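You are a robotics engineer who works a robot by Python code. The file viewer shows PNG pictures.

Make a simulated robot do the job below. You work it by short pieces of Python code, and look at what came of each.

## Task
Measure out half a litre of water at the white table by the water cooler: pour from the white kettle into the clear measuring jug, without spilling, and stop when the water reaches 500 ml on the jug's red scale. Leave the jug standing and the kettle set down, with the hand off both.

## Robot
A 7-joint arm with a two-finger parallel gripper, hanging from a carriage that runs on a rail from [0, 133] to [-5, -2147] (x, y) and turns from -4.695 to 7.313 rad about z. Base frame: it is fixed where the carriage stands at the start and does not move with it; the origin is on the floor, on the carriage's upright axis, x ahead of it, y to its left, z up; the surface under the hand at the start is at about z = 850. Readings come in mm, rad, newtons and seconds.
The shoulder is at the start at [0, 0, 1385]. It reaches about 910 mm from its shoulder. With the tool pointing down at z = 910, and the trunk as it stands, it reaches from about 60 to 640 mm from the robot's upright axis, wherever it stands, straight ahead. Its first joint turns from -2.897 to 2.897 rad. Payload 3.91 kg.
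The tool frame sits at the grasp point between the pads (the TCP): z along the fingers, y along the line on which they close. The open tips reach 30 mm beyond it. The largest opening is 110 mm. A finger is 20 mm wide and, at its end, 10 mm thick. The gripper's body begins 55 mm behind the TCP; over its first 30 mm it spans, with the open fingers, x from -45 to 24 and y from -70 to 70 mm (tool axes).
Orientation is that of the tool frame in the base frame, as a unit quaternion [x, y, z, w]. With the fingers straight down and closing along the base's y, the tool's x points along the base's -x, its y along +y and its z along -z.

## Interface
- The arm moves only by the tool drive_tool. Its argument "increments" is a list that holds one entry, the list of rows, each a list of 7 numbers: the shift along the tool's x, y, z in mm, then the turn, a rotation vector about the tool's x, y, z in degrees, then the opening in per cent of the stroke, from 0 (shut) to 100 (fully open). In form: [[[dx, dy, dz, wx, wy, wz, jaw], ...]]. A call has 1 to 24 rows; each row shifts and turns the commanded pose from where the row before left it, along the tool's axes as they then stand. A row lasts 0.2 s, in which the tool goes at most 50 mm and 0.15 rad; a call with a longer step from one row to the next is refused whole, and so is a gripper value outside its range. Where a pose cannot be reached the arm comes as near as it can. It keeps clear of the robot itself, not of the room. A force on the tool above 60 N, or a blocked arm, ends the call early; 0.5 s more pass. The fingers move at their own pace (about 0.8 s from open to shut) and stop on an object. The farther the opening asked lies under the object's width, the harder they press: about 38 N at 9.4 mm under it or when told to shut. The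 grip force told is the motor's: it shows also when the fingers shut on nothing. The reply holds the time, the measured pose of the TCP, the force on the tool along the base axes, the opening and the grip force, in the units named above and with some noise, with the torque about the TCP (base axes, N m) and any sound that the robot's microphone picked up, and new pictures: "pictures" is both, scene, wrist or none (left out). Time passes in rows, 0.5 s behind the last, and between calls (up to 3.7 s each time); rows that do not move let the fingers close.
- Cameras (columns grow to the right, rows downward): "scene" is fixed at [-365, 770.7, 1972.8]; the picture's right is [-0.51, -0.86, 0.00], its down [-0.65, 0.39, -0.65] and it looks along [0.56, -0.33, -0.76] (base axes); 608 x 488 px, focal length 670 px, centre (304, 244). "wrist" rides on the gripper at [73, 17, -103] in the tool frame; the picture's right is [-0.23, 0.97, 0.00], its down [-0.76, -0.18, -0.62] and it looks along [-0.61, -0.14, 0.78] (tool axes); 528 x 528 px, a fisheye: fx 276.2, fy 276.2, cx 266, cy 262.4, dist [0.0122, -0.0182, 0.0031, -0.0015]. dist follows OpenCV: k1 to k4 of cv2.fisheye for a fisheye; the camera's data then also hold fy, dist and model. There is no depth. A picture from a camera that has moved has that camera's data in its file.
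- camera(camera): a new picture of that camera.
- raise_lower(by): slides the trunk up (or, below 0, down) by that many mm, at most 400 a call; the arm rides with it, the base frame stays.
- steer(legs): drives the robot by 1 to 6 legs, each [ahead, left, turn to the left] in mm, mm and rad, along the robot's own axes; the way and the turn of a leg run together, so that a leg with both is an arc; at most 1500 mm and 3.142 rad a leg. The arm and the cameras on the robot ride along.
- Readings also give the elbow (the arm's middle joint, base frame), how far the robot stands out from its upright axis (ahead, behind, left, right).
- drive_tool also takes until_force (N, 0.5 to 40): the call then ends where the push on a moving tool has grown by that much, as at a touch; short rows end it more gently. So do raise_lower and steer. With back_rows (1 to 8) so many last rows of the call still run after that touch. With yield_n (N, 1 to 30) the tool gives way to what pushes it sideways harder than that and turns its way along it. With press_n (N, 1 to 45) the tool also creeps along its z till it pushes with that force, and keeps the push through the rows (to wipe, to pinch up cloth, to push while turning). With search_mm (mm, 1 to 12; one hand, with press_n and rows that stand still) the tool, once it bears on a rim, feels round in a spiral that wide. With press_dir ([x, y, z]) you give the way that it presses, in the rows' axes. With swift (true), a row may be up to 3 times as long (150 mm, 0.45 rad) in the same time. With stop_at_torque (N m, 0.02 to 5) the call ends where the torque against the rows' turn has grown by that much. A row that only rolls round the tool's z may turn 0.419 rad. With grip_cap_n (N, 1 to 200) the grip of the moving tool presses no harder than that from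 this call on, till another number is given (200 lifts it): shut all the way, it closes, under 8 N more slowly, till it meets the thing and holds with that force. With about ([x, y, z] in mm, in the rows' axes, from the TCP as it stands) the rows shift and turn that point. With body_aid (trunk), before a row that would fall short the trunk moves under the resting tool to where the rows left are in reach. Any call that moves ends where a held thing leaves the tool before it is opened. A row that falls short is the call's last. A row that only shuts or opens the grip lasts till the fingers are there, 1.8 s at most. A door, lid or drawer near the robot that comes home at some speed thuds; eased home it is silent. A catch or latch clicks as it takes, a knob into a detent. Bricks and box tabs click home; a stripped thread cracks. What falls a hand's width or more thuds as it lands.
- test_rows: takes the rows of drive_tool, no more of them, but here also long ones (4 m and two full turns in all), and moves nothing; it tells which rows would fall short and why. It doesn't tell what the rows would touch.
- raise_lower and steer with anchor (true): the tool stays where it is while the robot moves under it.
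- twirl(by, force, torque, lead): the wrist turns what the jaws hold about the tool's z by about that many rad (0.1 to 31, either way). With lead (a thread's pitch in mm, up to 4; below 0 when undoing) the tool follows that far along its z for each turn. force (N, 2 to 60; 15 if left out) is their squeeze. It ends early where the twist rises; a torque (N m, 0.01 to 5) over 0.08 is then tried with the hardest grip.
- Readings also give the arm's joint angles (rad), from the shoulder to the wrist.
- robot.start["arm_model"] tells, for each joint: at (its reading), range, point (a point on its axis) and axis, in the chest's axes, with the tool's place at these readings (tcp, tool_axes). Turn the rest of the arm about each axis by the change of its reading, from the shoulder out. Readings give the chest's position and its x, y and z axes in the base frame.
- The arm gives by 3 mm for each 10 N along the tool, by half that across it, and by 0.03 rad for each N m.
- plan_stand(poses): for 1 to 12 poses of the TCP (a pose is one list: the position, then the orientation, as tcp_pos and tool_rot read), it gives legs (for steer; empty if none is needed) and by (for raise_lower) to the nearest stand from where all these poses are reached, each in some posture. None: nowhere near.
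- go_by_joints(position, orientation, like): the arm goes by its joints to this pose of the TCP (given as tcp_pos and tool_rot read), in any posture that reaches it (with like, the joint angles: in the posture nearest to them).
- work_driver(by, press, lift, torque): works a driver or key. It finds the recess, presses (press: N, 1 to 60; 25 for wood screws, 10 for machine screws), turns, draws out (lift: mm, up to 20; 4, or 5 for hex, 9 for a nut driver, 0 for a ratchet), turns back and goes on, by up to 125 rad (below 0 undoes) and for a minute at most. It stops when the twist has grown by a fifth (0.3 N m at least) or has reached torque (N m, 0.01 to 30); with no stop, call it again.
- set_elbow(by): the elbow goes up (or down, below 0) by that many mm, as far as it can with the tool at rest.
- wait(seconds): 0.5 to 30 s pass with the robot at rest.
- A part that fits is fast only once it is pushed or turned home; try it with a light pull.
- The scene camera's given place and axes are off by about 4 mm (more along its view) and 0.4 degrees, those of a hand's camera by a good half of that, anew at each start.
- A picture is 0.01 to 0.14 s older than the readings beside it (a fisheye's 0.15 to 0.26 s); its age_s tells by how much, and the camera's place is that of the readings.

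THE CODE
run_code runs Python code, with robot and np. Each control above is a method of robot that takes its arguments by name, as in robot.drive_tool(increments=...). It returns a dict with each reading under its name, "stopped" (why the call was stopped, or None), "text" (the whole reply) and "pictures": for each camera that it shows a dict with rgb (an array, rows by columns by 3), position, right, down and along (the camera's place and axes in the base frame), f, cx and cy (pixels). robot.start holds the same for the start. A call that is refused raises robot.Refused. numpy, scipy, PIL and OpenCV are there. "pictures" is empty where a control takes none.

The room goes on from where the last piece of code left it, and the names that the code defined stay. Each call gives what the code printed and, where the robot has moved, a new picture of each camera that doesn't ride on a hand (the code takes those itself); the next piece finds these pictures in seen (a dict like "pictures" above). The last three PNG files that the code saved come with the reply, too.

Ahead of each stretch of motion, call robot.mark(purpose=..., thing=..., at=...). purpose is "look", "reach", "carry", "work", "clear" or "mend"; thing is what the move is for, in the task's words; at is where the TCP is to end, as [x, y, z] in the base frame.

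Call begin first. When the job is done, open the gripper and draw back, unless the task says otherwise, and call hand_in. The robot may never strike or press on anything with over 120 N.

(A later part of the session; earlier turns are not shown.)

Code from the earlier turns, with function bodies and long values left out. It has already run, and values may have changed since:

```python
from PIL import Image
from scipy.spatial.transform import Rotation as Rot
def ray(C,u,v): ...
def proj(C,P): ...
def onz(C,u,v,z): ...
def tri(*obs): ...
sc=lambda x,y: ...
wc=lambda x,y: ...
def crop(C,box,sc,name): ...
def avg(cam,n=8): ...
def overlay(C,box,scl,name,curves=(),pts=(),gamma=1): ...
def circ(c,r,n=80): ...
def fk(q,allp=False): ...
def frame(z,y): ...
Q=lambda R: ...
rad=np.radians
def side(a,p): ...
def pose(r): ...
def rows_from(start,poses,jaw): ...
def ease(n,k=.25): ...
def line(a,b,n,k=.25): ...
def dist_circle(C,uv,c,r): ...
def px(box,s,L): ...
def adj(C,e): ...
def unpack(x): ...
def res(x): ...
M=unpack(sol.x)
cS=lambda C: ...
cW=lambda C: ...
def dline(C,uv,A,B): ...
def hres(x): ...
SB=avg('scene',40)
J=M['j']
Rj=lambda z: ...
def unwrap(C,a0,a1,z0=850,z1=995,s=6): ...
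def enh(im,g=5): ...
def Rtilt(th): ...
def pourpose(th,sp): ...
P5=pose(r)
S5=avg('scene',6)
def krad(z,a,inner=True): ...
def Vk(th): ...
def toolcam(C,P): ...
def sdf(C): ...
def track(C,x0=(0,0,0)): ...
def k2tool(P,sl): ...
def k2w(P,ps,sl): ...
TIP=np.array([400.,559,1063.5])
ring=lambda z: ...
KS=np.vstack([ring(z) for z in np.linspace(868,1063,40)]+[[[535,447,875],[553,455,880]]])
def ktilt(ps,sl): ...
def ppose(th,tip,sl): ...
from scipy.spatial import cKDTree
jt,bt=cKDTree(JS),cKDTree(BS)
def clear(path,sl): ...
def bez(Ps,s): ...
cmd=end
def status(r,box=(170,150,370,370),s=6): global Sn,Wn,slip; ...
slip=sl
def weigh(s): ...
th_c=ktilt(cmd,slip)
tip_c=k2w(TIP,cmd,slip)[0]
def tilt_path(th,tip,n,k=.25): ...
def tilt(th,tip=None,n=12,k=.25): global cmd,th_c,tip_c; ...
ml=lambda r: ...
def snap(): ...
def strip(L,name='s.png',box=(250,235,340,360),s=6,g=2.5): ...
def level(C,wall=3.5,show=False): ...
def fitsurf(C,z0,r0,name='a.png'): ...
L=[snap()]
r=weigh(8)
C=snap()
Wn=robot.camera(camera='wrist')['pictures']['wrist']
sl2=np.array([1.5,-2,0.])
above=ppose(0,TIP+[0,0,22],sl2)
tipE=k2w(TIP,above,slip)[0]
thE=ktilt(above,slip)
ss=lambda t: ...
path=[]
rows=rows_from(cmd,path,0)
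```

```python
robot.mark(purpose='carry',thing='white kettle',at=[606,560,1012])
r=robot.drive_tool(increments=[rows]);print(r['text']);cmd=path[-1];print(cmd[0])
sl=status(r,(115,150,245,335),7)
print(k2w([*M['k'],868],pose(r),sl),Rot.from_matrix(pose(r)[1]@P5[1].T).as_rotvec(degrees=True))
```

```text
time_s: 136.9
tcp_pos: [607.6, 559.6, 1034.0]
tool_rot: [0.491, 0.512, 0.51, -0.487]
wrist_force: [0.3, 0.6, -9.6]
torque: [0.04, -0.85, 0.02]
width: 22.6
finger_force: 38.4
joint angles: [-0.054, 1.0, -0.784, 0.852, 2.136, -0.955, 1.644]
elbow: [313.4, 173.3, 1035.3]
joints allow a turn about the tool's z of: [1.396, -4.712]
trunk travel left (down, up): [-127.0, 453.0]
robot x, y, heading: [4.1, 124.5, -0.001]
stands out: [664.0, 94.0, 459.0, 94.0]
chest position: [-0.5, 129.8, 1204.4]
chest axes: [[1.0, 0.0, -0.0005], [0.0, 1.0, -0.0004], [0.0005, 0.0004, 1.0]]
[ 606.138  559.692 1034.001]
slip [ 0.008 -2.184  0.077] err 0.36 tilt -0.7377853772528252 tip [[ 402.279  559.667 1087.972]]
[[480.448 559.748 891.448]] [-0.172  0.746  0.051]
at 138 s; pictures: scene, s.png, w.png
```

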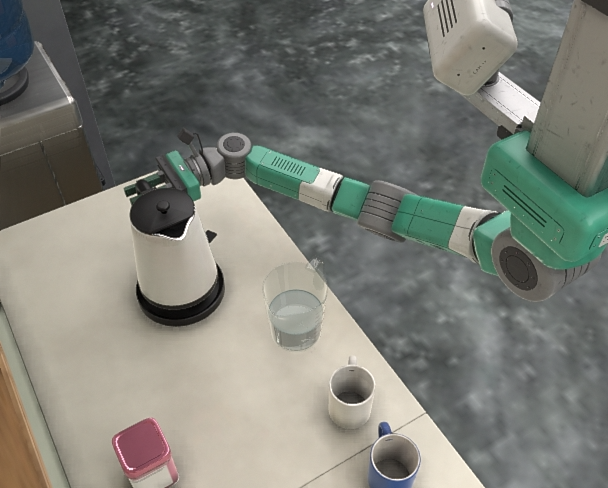

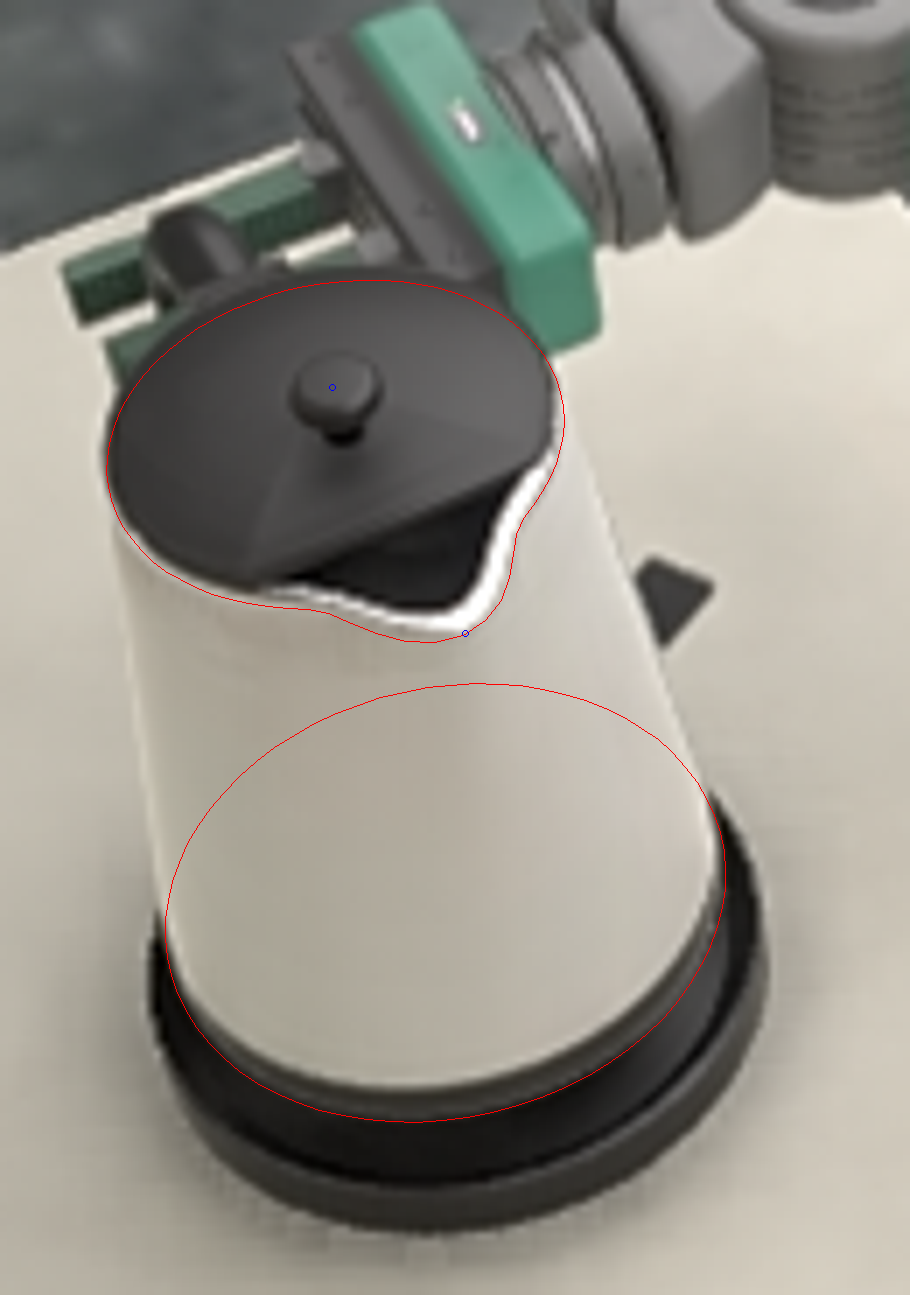

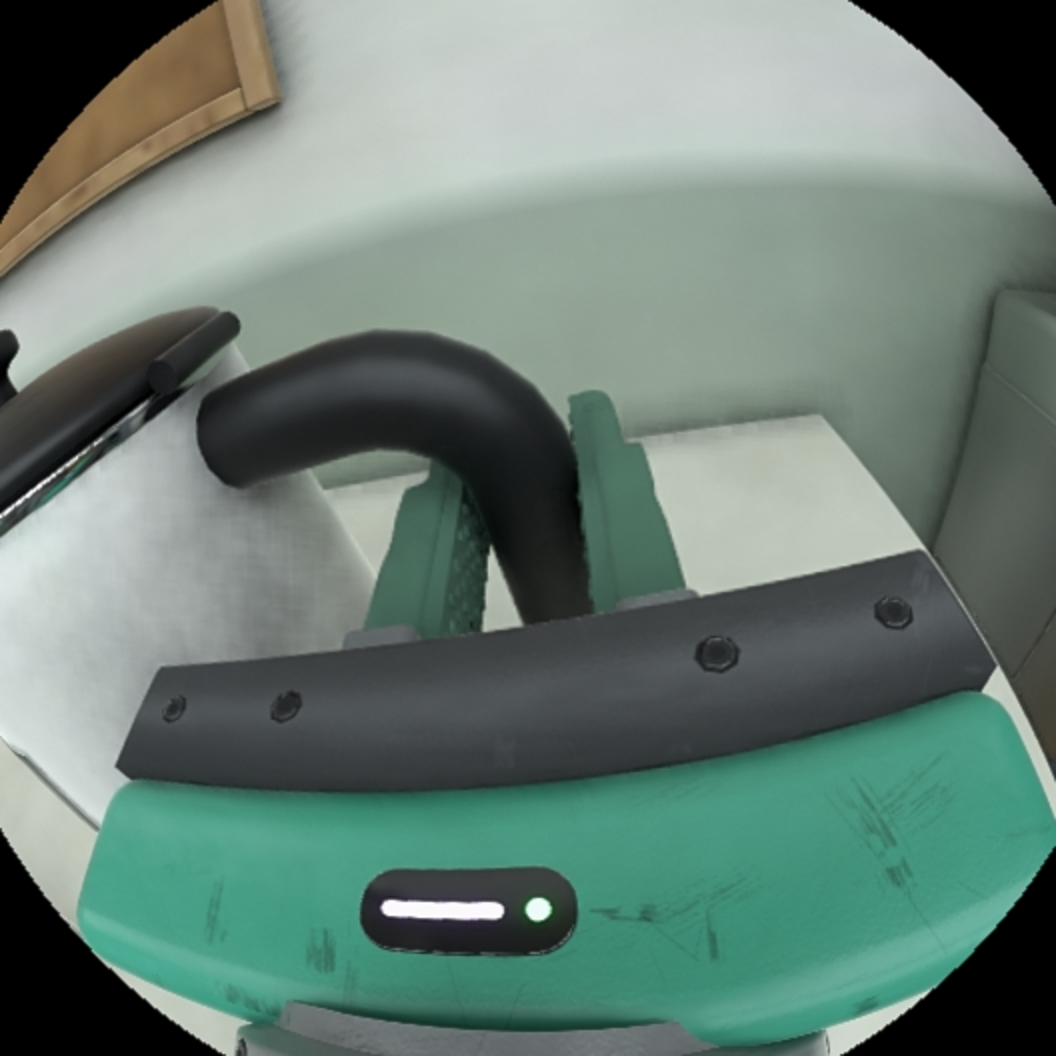

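```python
tg=(cmd[0]+[-1.5,0,-23],Rot.from_rotvec([0,-rad(.74),0]).as_matrix()@cmd[1])
rows=rows_from(cmd,line(cmd,tg,8,.4),0)
r=robot.drive_tool(increments=[rows],until_force=11);print(r['text']);cmd=tg
sl=status(r,(115,150,245,335),7)
print(k2w([*M['k'],868],pose(r),sl))
Image.fromarray(np.uint8(255*(np.hstack([S5['rgb'][170:335,120:240],Sn['rgb'][170:335,120:240]])/255)**.6)).resize((1440,990),Image.BICUBIC).save('s.png')
```

```text
time_s: 143.7
tcp_pos: [603.0, 557.3, 1011.3]
tool_rot: [0.491, 0.51, 0.51, -0.49]
wrist_force: [0.7, 0.2, -8.7]
torque: [0.05, -0.85, -0.05]
width: 22.6
finger_force: 38.2
joint angles: [-0.072, 0.972, -0.761, 0.812, 2.145, -0.97, 1.588]
elbow: [308.8, 176.9, 1027.9]
joints allow a turn about the tool's z of: [1.571, -4.538]
trunk travel left (down, up): [-127.0, 453.0]
robot x, y, heading: [4.1, 124.5, -0.001]
stands out: [661.0, 94.0, 459.0, 94.0]
chest position: [-0.5, 129.8, 1204.4]
chest axes: [[1.0, 0.0, -0.0005], [0.0, 1.0, -0.0005], [0.0005, 0.0005, 1.0]]
slip [ 0.182 -2.106  0.027] err 0.43499999999999994 tilt -0.8516483108372033 tip [[ 397.727  556.871 1065.755]]
[[475.505 558.016 869.079]]
at 144 s; pictures: scene, w.png, s.png
```

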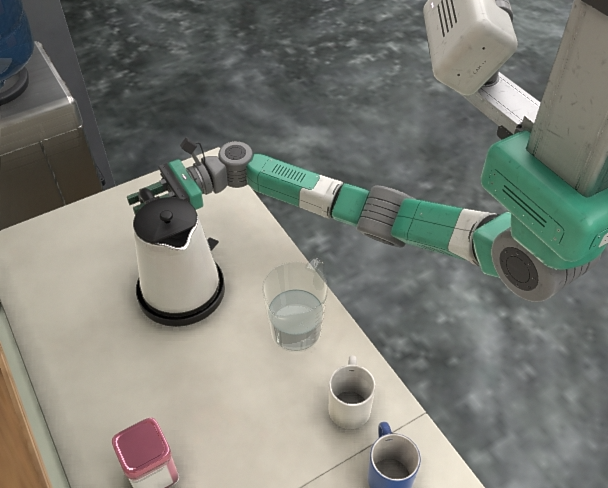

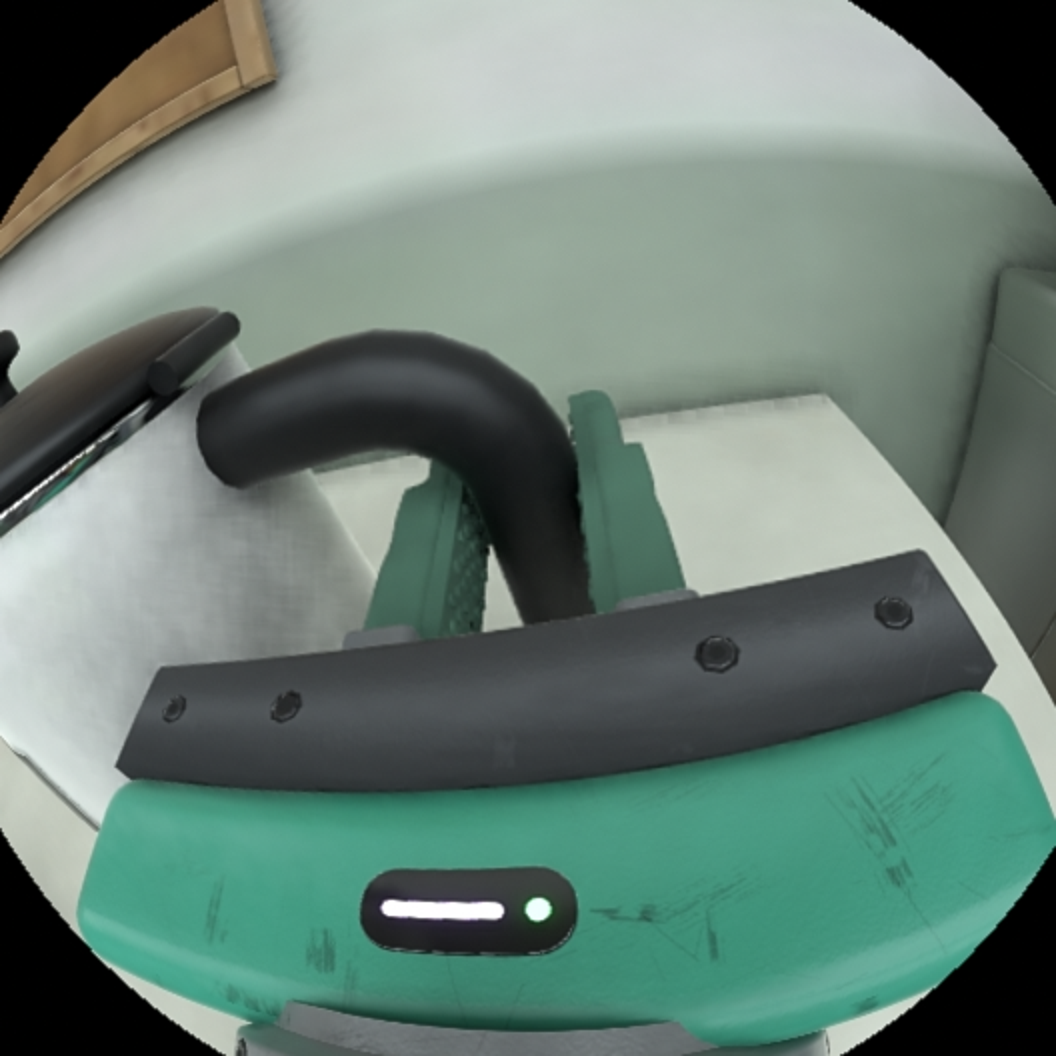

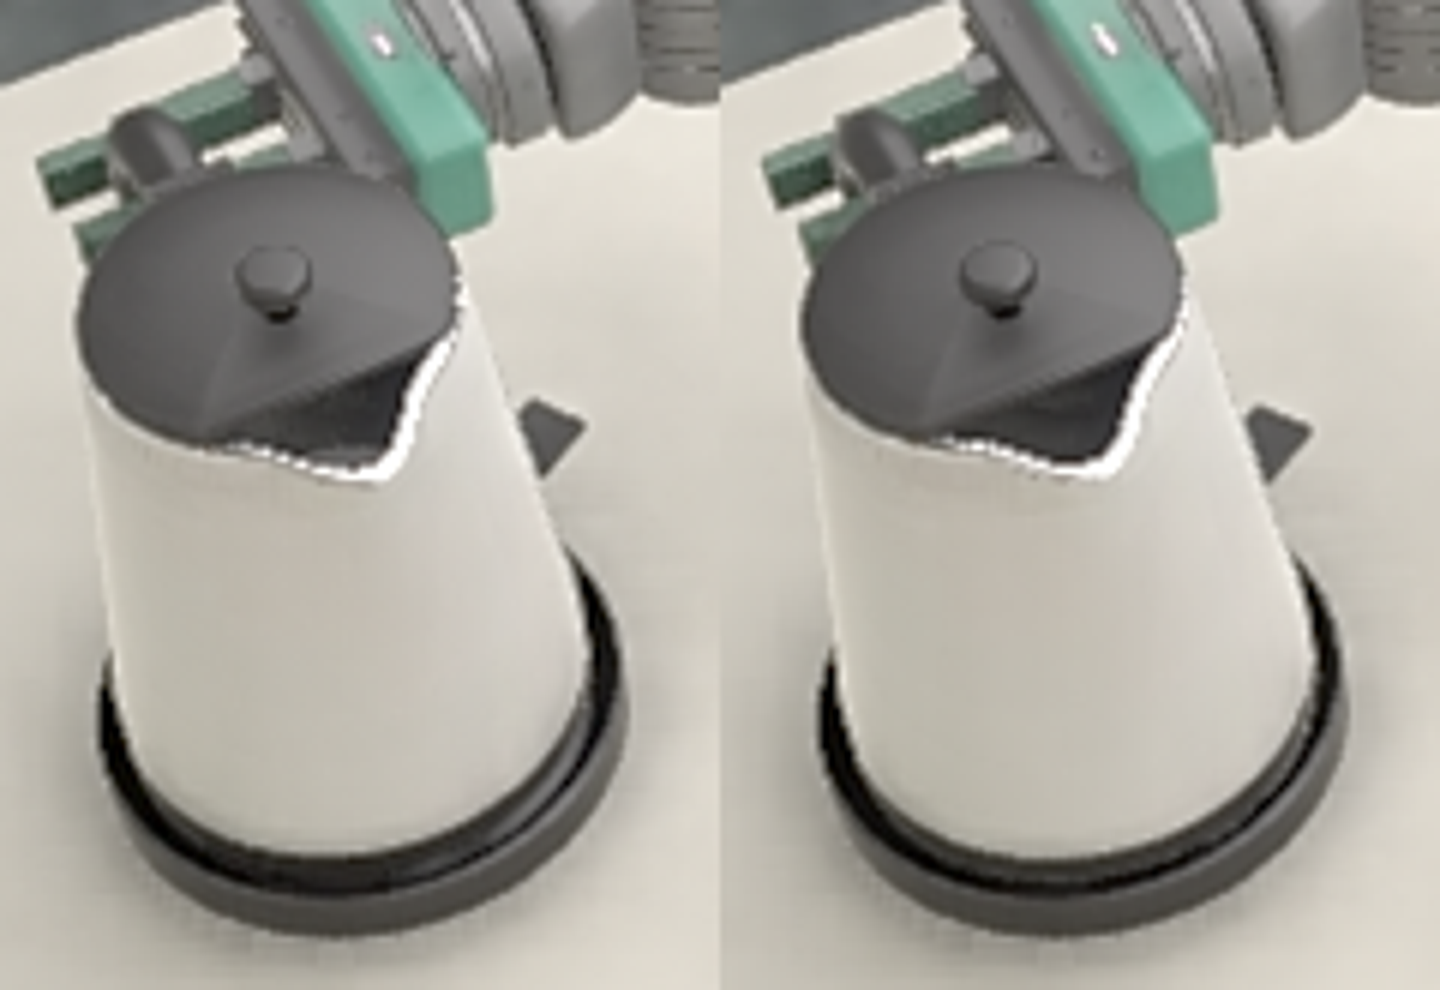

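```python
tg=(cmd[0]+[1.5,1,-2.5],Rot.from_rotvec([0,-rad(.7),0]).as_matrix()@cmd[1])
r=robot.drive_tool(increments=[rows_from(cmd,line(cmd,tg,3,0),0)],until_force=12);print(r['text']);cmd=tg
sl=status(r,(115,150,245,335),7)
print(k2w([*M['k'],868],pose(r),sl))
Image.fromarray(np.uint8(255*(np.hstack([S5['rgb'][170:335,120:240],Sn['rgb'][170:335,120:240]])/255)**.6)).resize((1440,990),Image.BICUBIC).save('s.png')
```

```text
time_s: 144.9
tcp_pos: [607.7, 559.8, 1011.4]
tool_rot: [0.493, 0.51, 0.507, -0.49]
wrist_force: [-2.9, 0.1, -0.1]
torque: [-0.04, -0.03, 0.09]
width: 22.6
finger_force: 38.0
joint angles: [-0.084, 0.986, -0.756, 0.782, 2.149, -0.981, 1.583]
elbow: [310.5, 177.6, 1029.1]
joints allow a turn about the tool's z of: [1.571, -4.538]
trunk travel left (down, up): [-127.0, 453.0]
robot x, y, heading: [4.1, 124.5, -0.001]
stands out: [664.0, 94.0, 460.0, 94.0]
chest position: [-0.2, 130.1, 1204.5]
chest axes: [[1.0, 0.0, -0.0002], [0.0, 1.0, -0.0001], [0.0002, 0.0001, 1.0]]
slip [ 0.191 -2.14   0.025] err 0.575 tilt -1.1282809839509438 tip [[ 402.692  559.461 1066.813]]
[[479.518 559.689 869.761]]
at 145 s; pictures: scene, w.png, s.png
```

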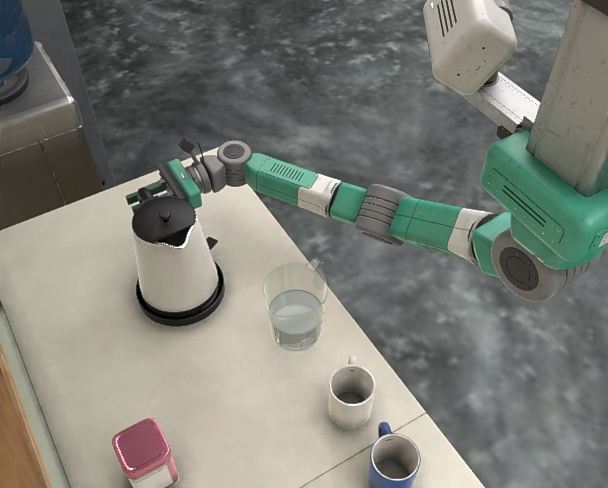

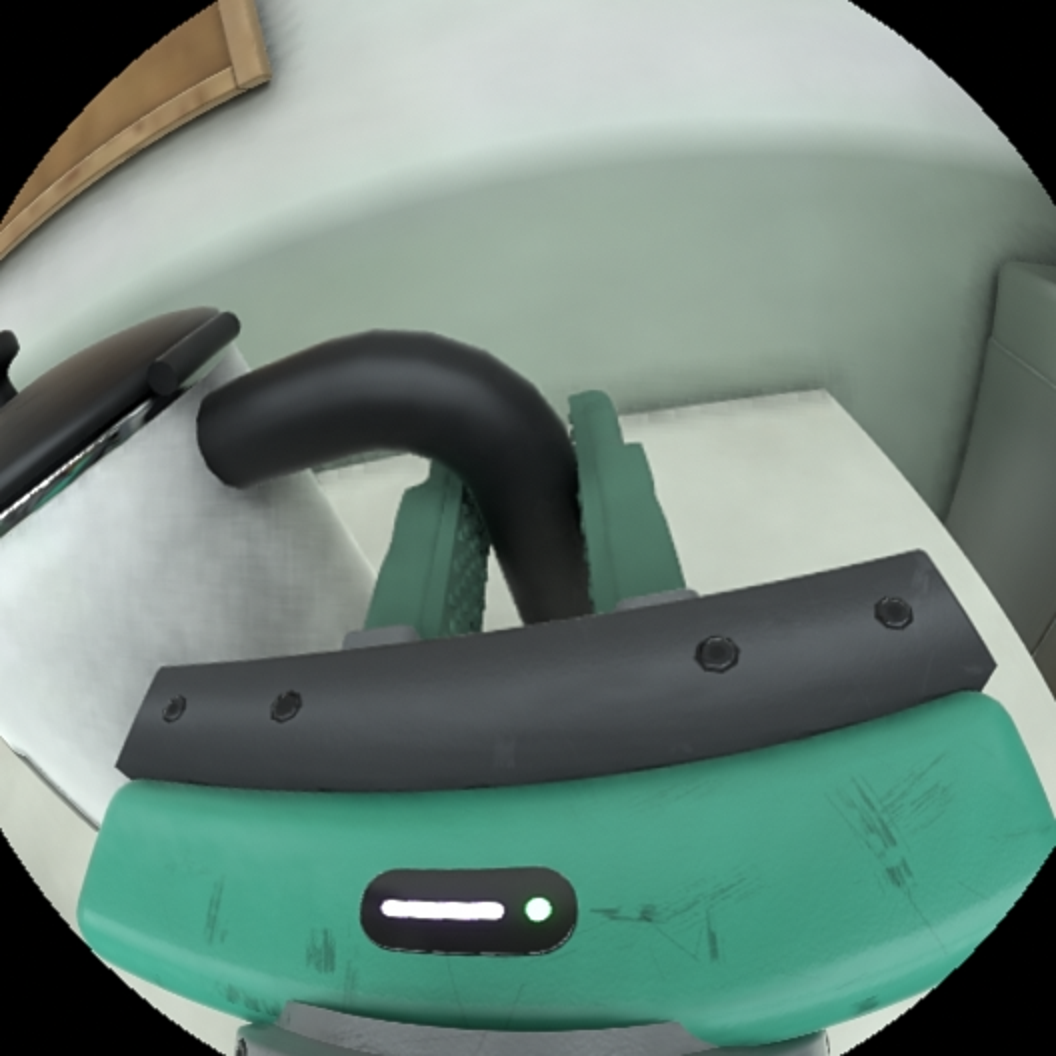

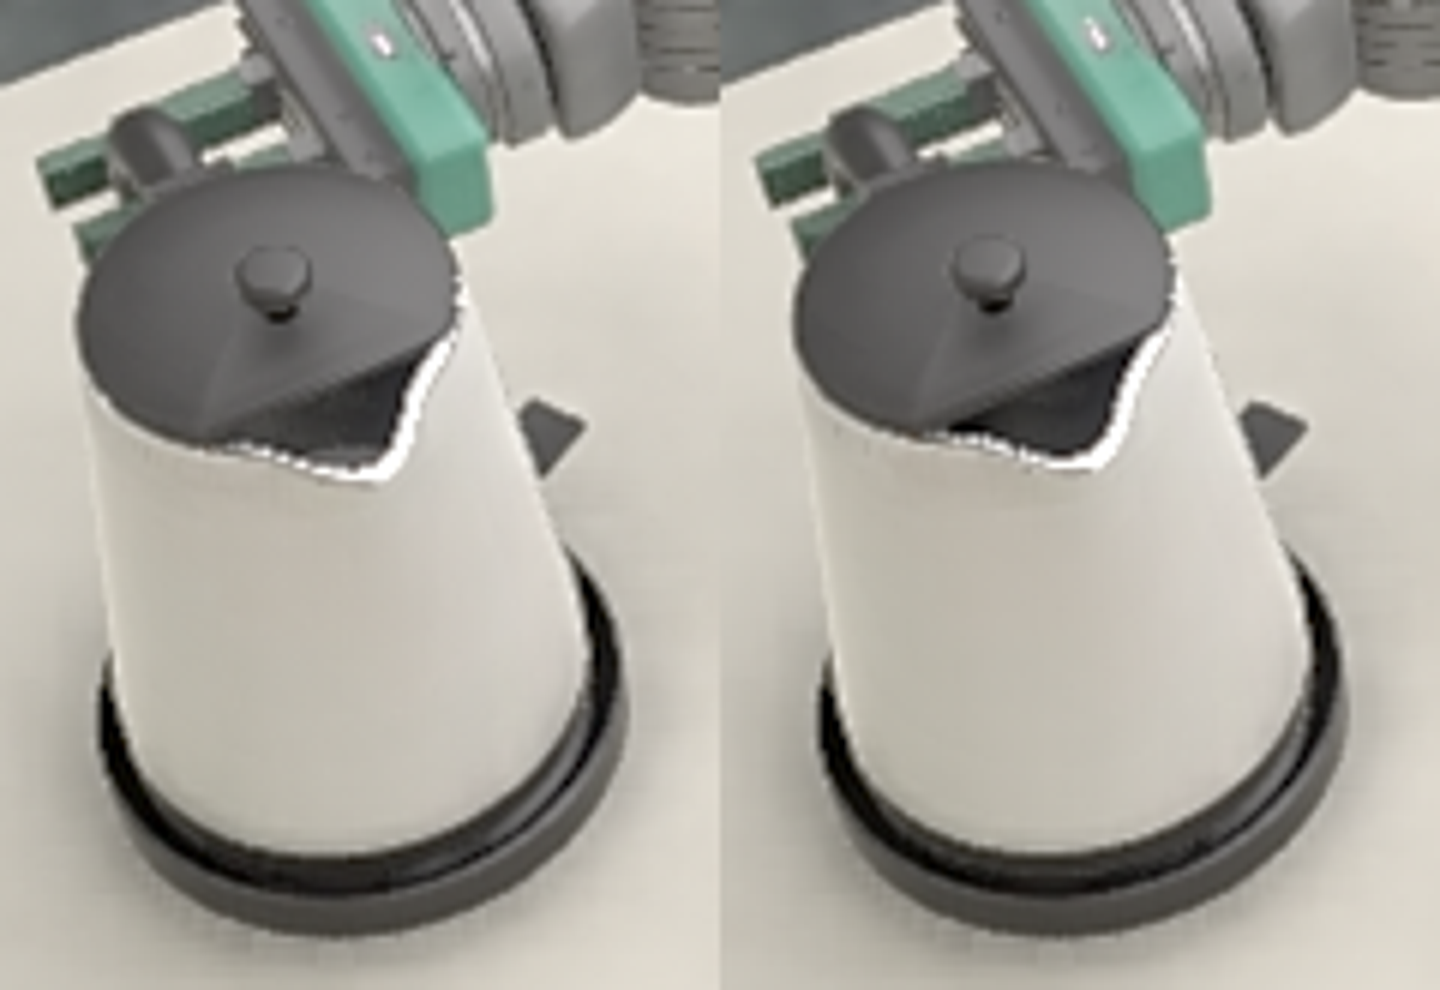

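```python
cur=pose(r)
out=(cur[0]+[0,-60,0],cur[1]);endp=np.array([465,368,1005.])
path=[cur,(cur[0]+[0,-10,0],cur[1]),(cur[0]+[0,-32,0],cur[1]),out]
v=np.array([1,1,1,1,1,1,.9,.7,.45,.2]);S_=np.cumsum(v)/v.sum()
path+=[(bez([out[0],out[0]+[0,-110,0],endp],s),Rot.from_rotvec([0,0,rad(40)*ss(s)]).as_matrix()@cur[1]) for s in S_]
rows=rows_from(cur,path,45)
kt=cKDTree(KS)
for p,R in path:
    pts=np.array([p+R@[x,y,z] for x,y,z in[(sx*10,sy*42,z) for sx in(-1,1) for sy in(-1,1) for z in(30,0)]+[(x,y,-55) for x in(-45,24) for y in(-62,62)]])
    print(p.round(),kt.query(pts)[0].min().round(),jt.query(pts)[0].min().round())
t=robot.test_rows(increments=[rows])['text'];print(t)
if t.startswith('every'):
    robot.mark(purpose='clear',thing='white kettle',at=list(endp))
    r=robot.drive_tool(increments=[rows]);print(r['text'])
    WF=avg('wrist',12);SF=avg('scene',12)
    crop(WF,(0,0,528,528),2,'w.png')
    u,v=proj(cW(WF),[*J,920])[0].astype(int);print(u,v);crop(WF,(max(u-70,0),v-85,u+70,v+85),7,'a.png')
    Image.fromarray(np.uint8(255*(np.hstack([SB['rgb'][170:360,120:340],SF['rgb'][170:360,120:340]])/255)**.7)).resize((1760,760),Image.BICUBIC).save('s.png')
```

```text
[ 608.  560. 1011.] 16.0 234.0
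[ 608.  550. 1011.] 19.0 230.0
[ 608.  528. 1011.] 19.0 224.0
[ 608.  500. 1011.] 24.0 219.0
[ 606.  474. 1011.] 33.0 216.0
[ 599.  452. 1011.] 44.0 213.0
[ 589.  431. 1011.] 57.0 204.0
[ 574.  414. 1010.] 71.0 193.0
[ 555.  399. 1009.] 85.0 172.0
[ 532.  386. 1008.] 77.0 149.0
[ 508.  377. 1007.] 72.0 125.0
[ 487.  372. 1006.] 72.0 102.0
[ 472.  369. 1005.] 73.0 87.0
[ 465.  368. 1005.] 74.0 81.0
every row is in reach
time_s: 149.7
tcp_pos: [465.7, 369.2, 999.8]
tool_rot: [0.285, 0.655, 0.312, -0.626]
wrist_force: [0.6, 0.2, 0.4]
torque: [-0.01, 0.06, -0.02]
width: 49.7
finger_force: 0.1
joint angles: [0.298, 0.852, -0.883, 1.107, 2.206, -1.798, 1.648]
elbow: [277.5, 73.7, 991.3]
joints allow a turn about the tool's z of: [1.571, -4.712]
trunk travel left (down, up): [-127.0, 453.0]
robot x, y, heading: [4.1, 124.5, -0.001]
stands out: [655.0, 96.0, 285.0, 138.0]
chest position: [-0.1, 130.2, 1204.3]
chest axes: [[1.0, 0.0, -0.0001], [0.0, 1.0, 0.0], [0.0001, 0.0, 1.0]]
170 241
at 150 s; pictures: scene, w.png, a.png, s.png
```

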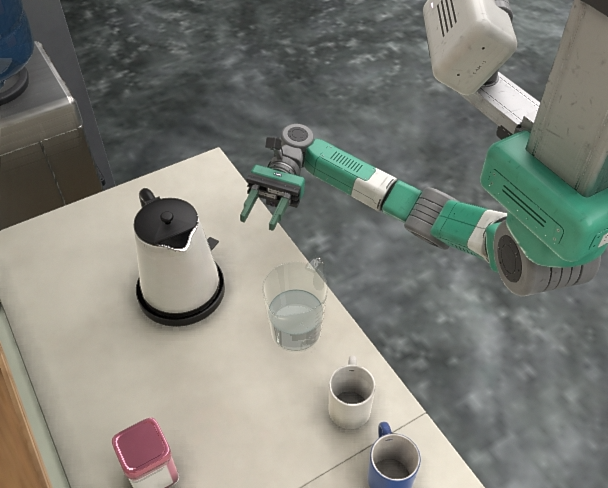

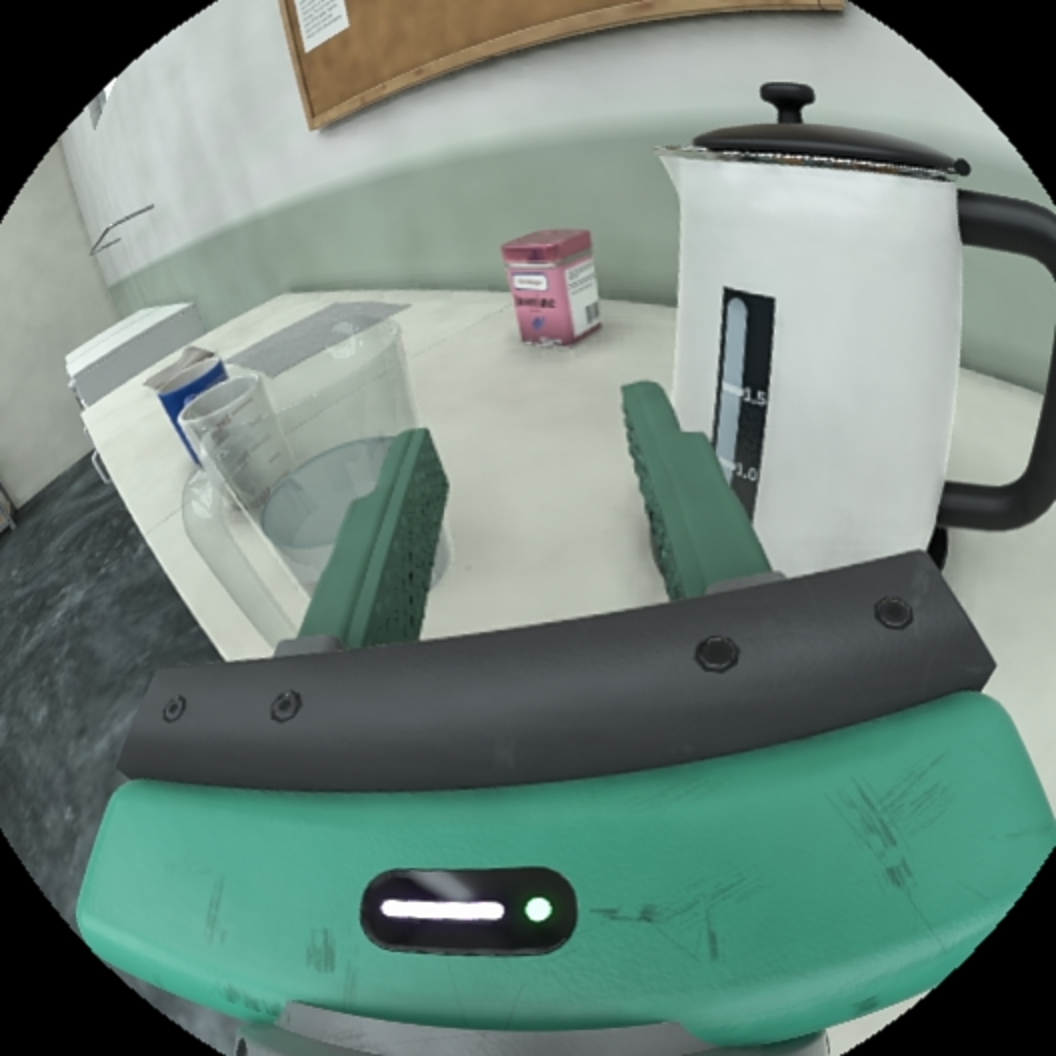

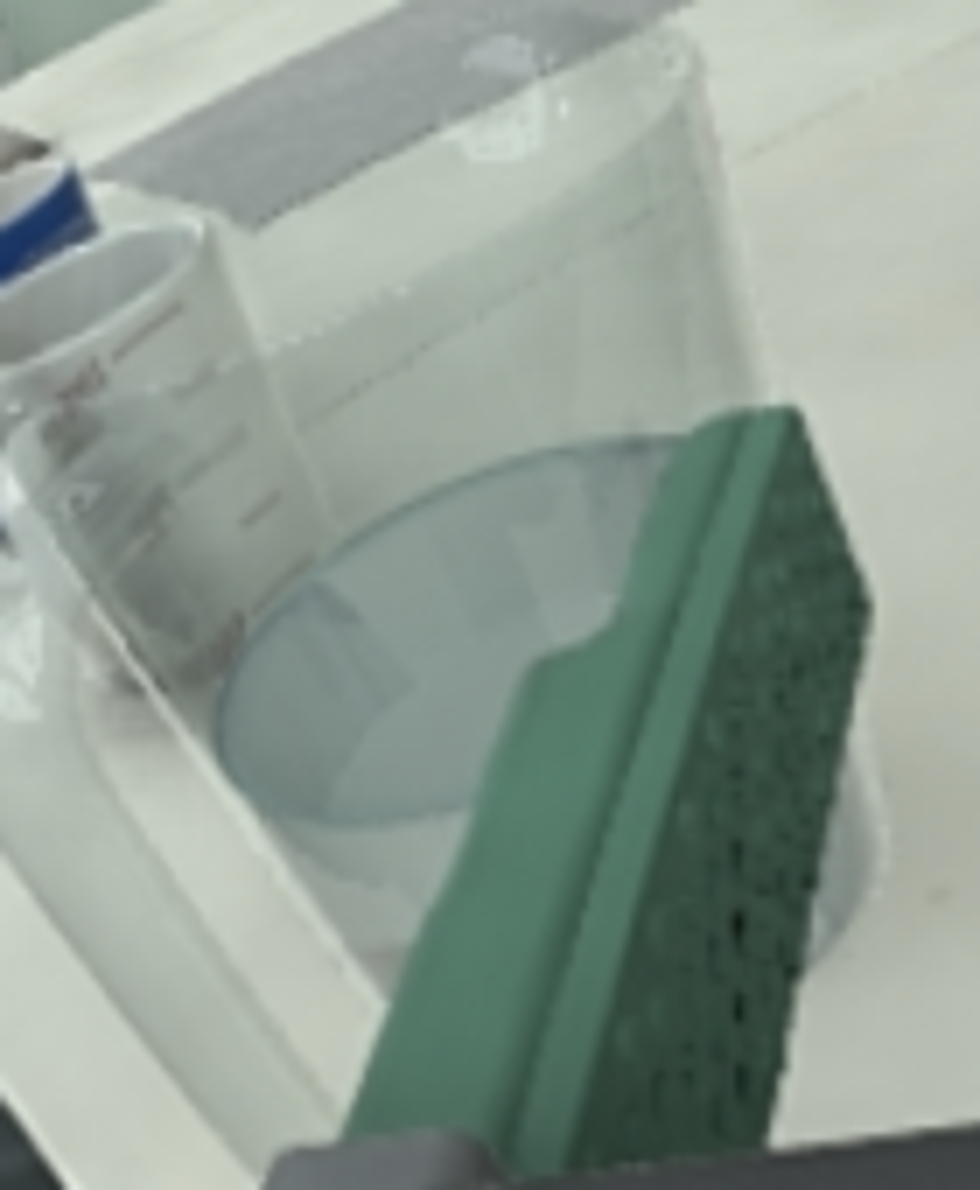

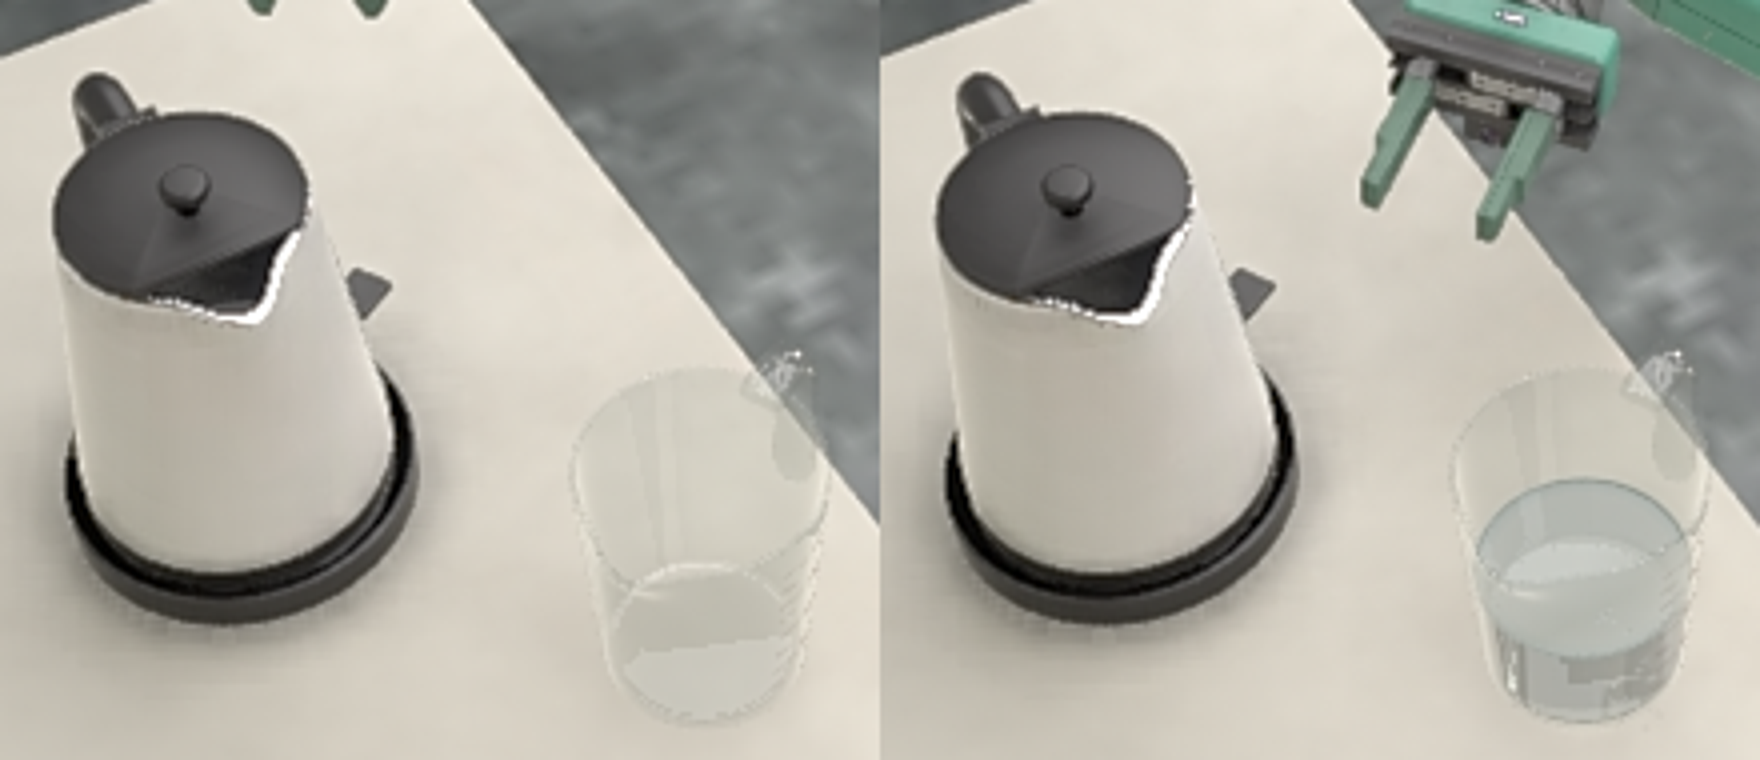

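```python
U=unwrap(cW(WF),-200,-110,895,990,s=10)
Image.fromarray(enh(U,3)).save('a.png')
from scipy.signal import find_peaks
pr=U[:,270:330,1].mean(1);pk,_=find_peaks(-pr,prominence=2);print(990-pk/10)
```

```text
[981.5 973.6 961.1 946.9 933.  918.9 906.7]
at 150 s; pictures: a.png
```

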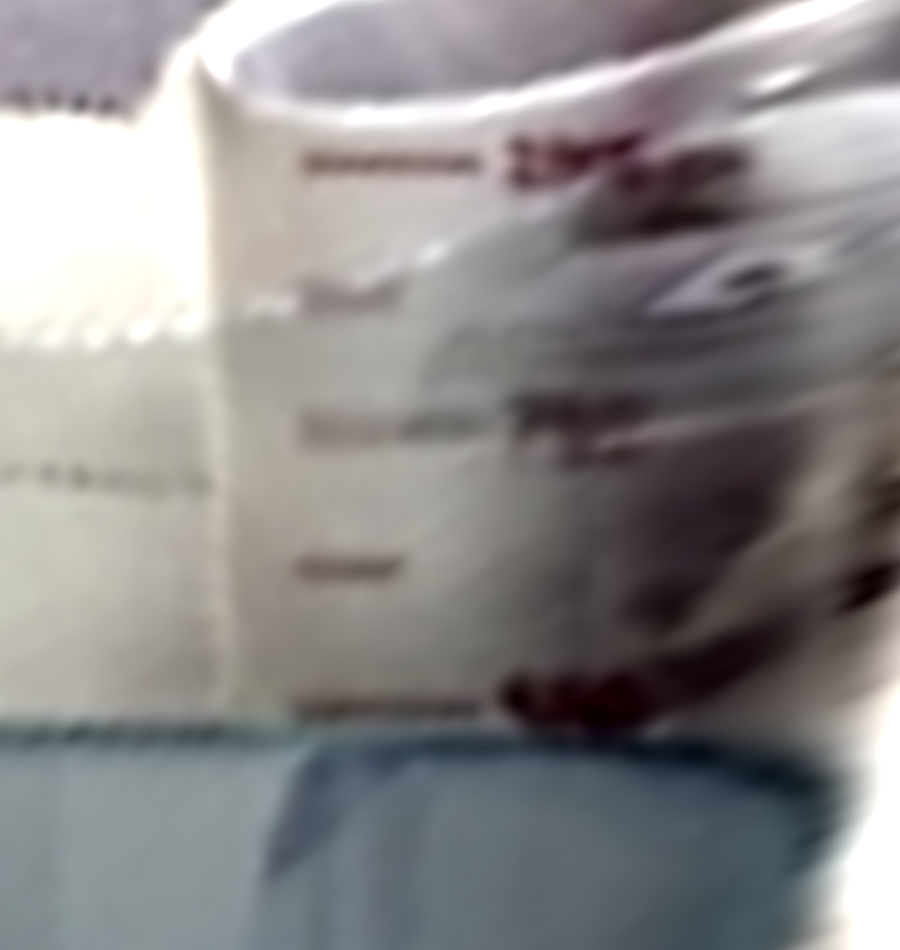

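Request:
hand_in()

```text
Handed in.
```

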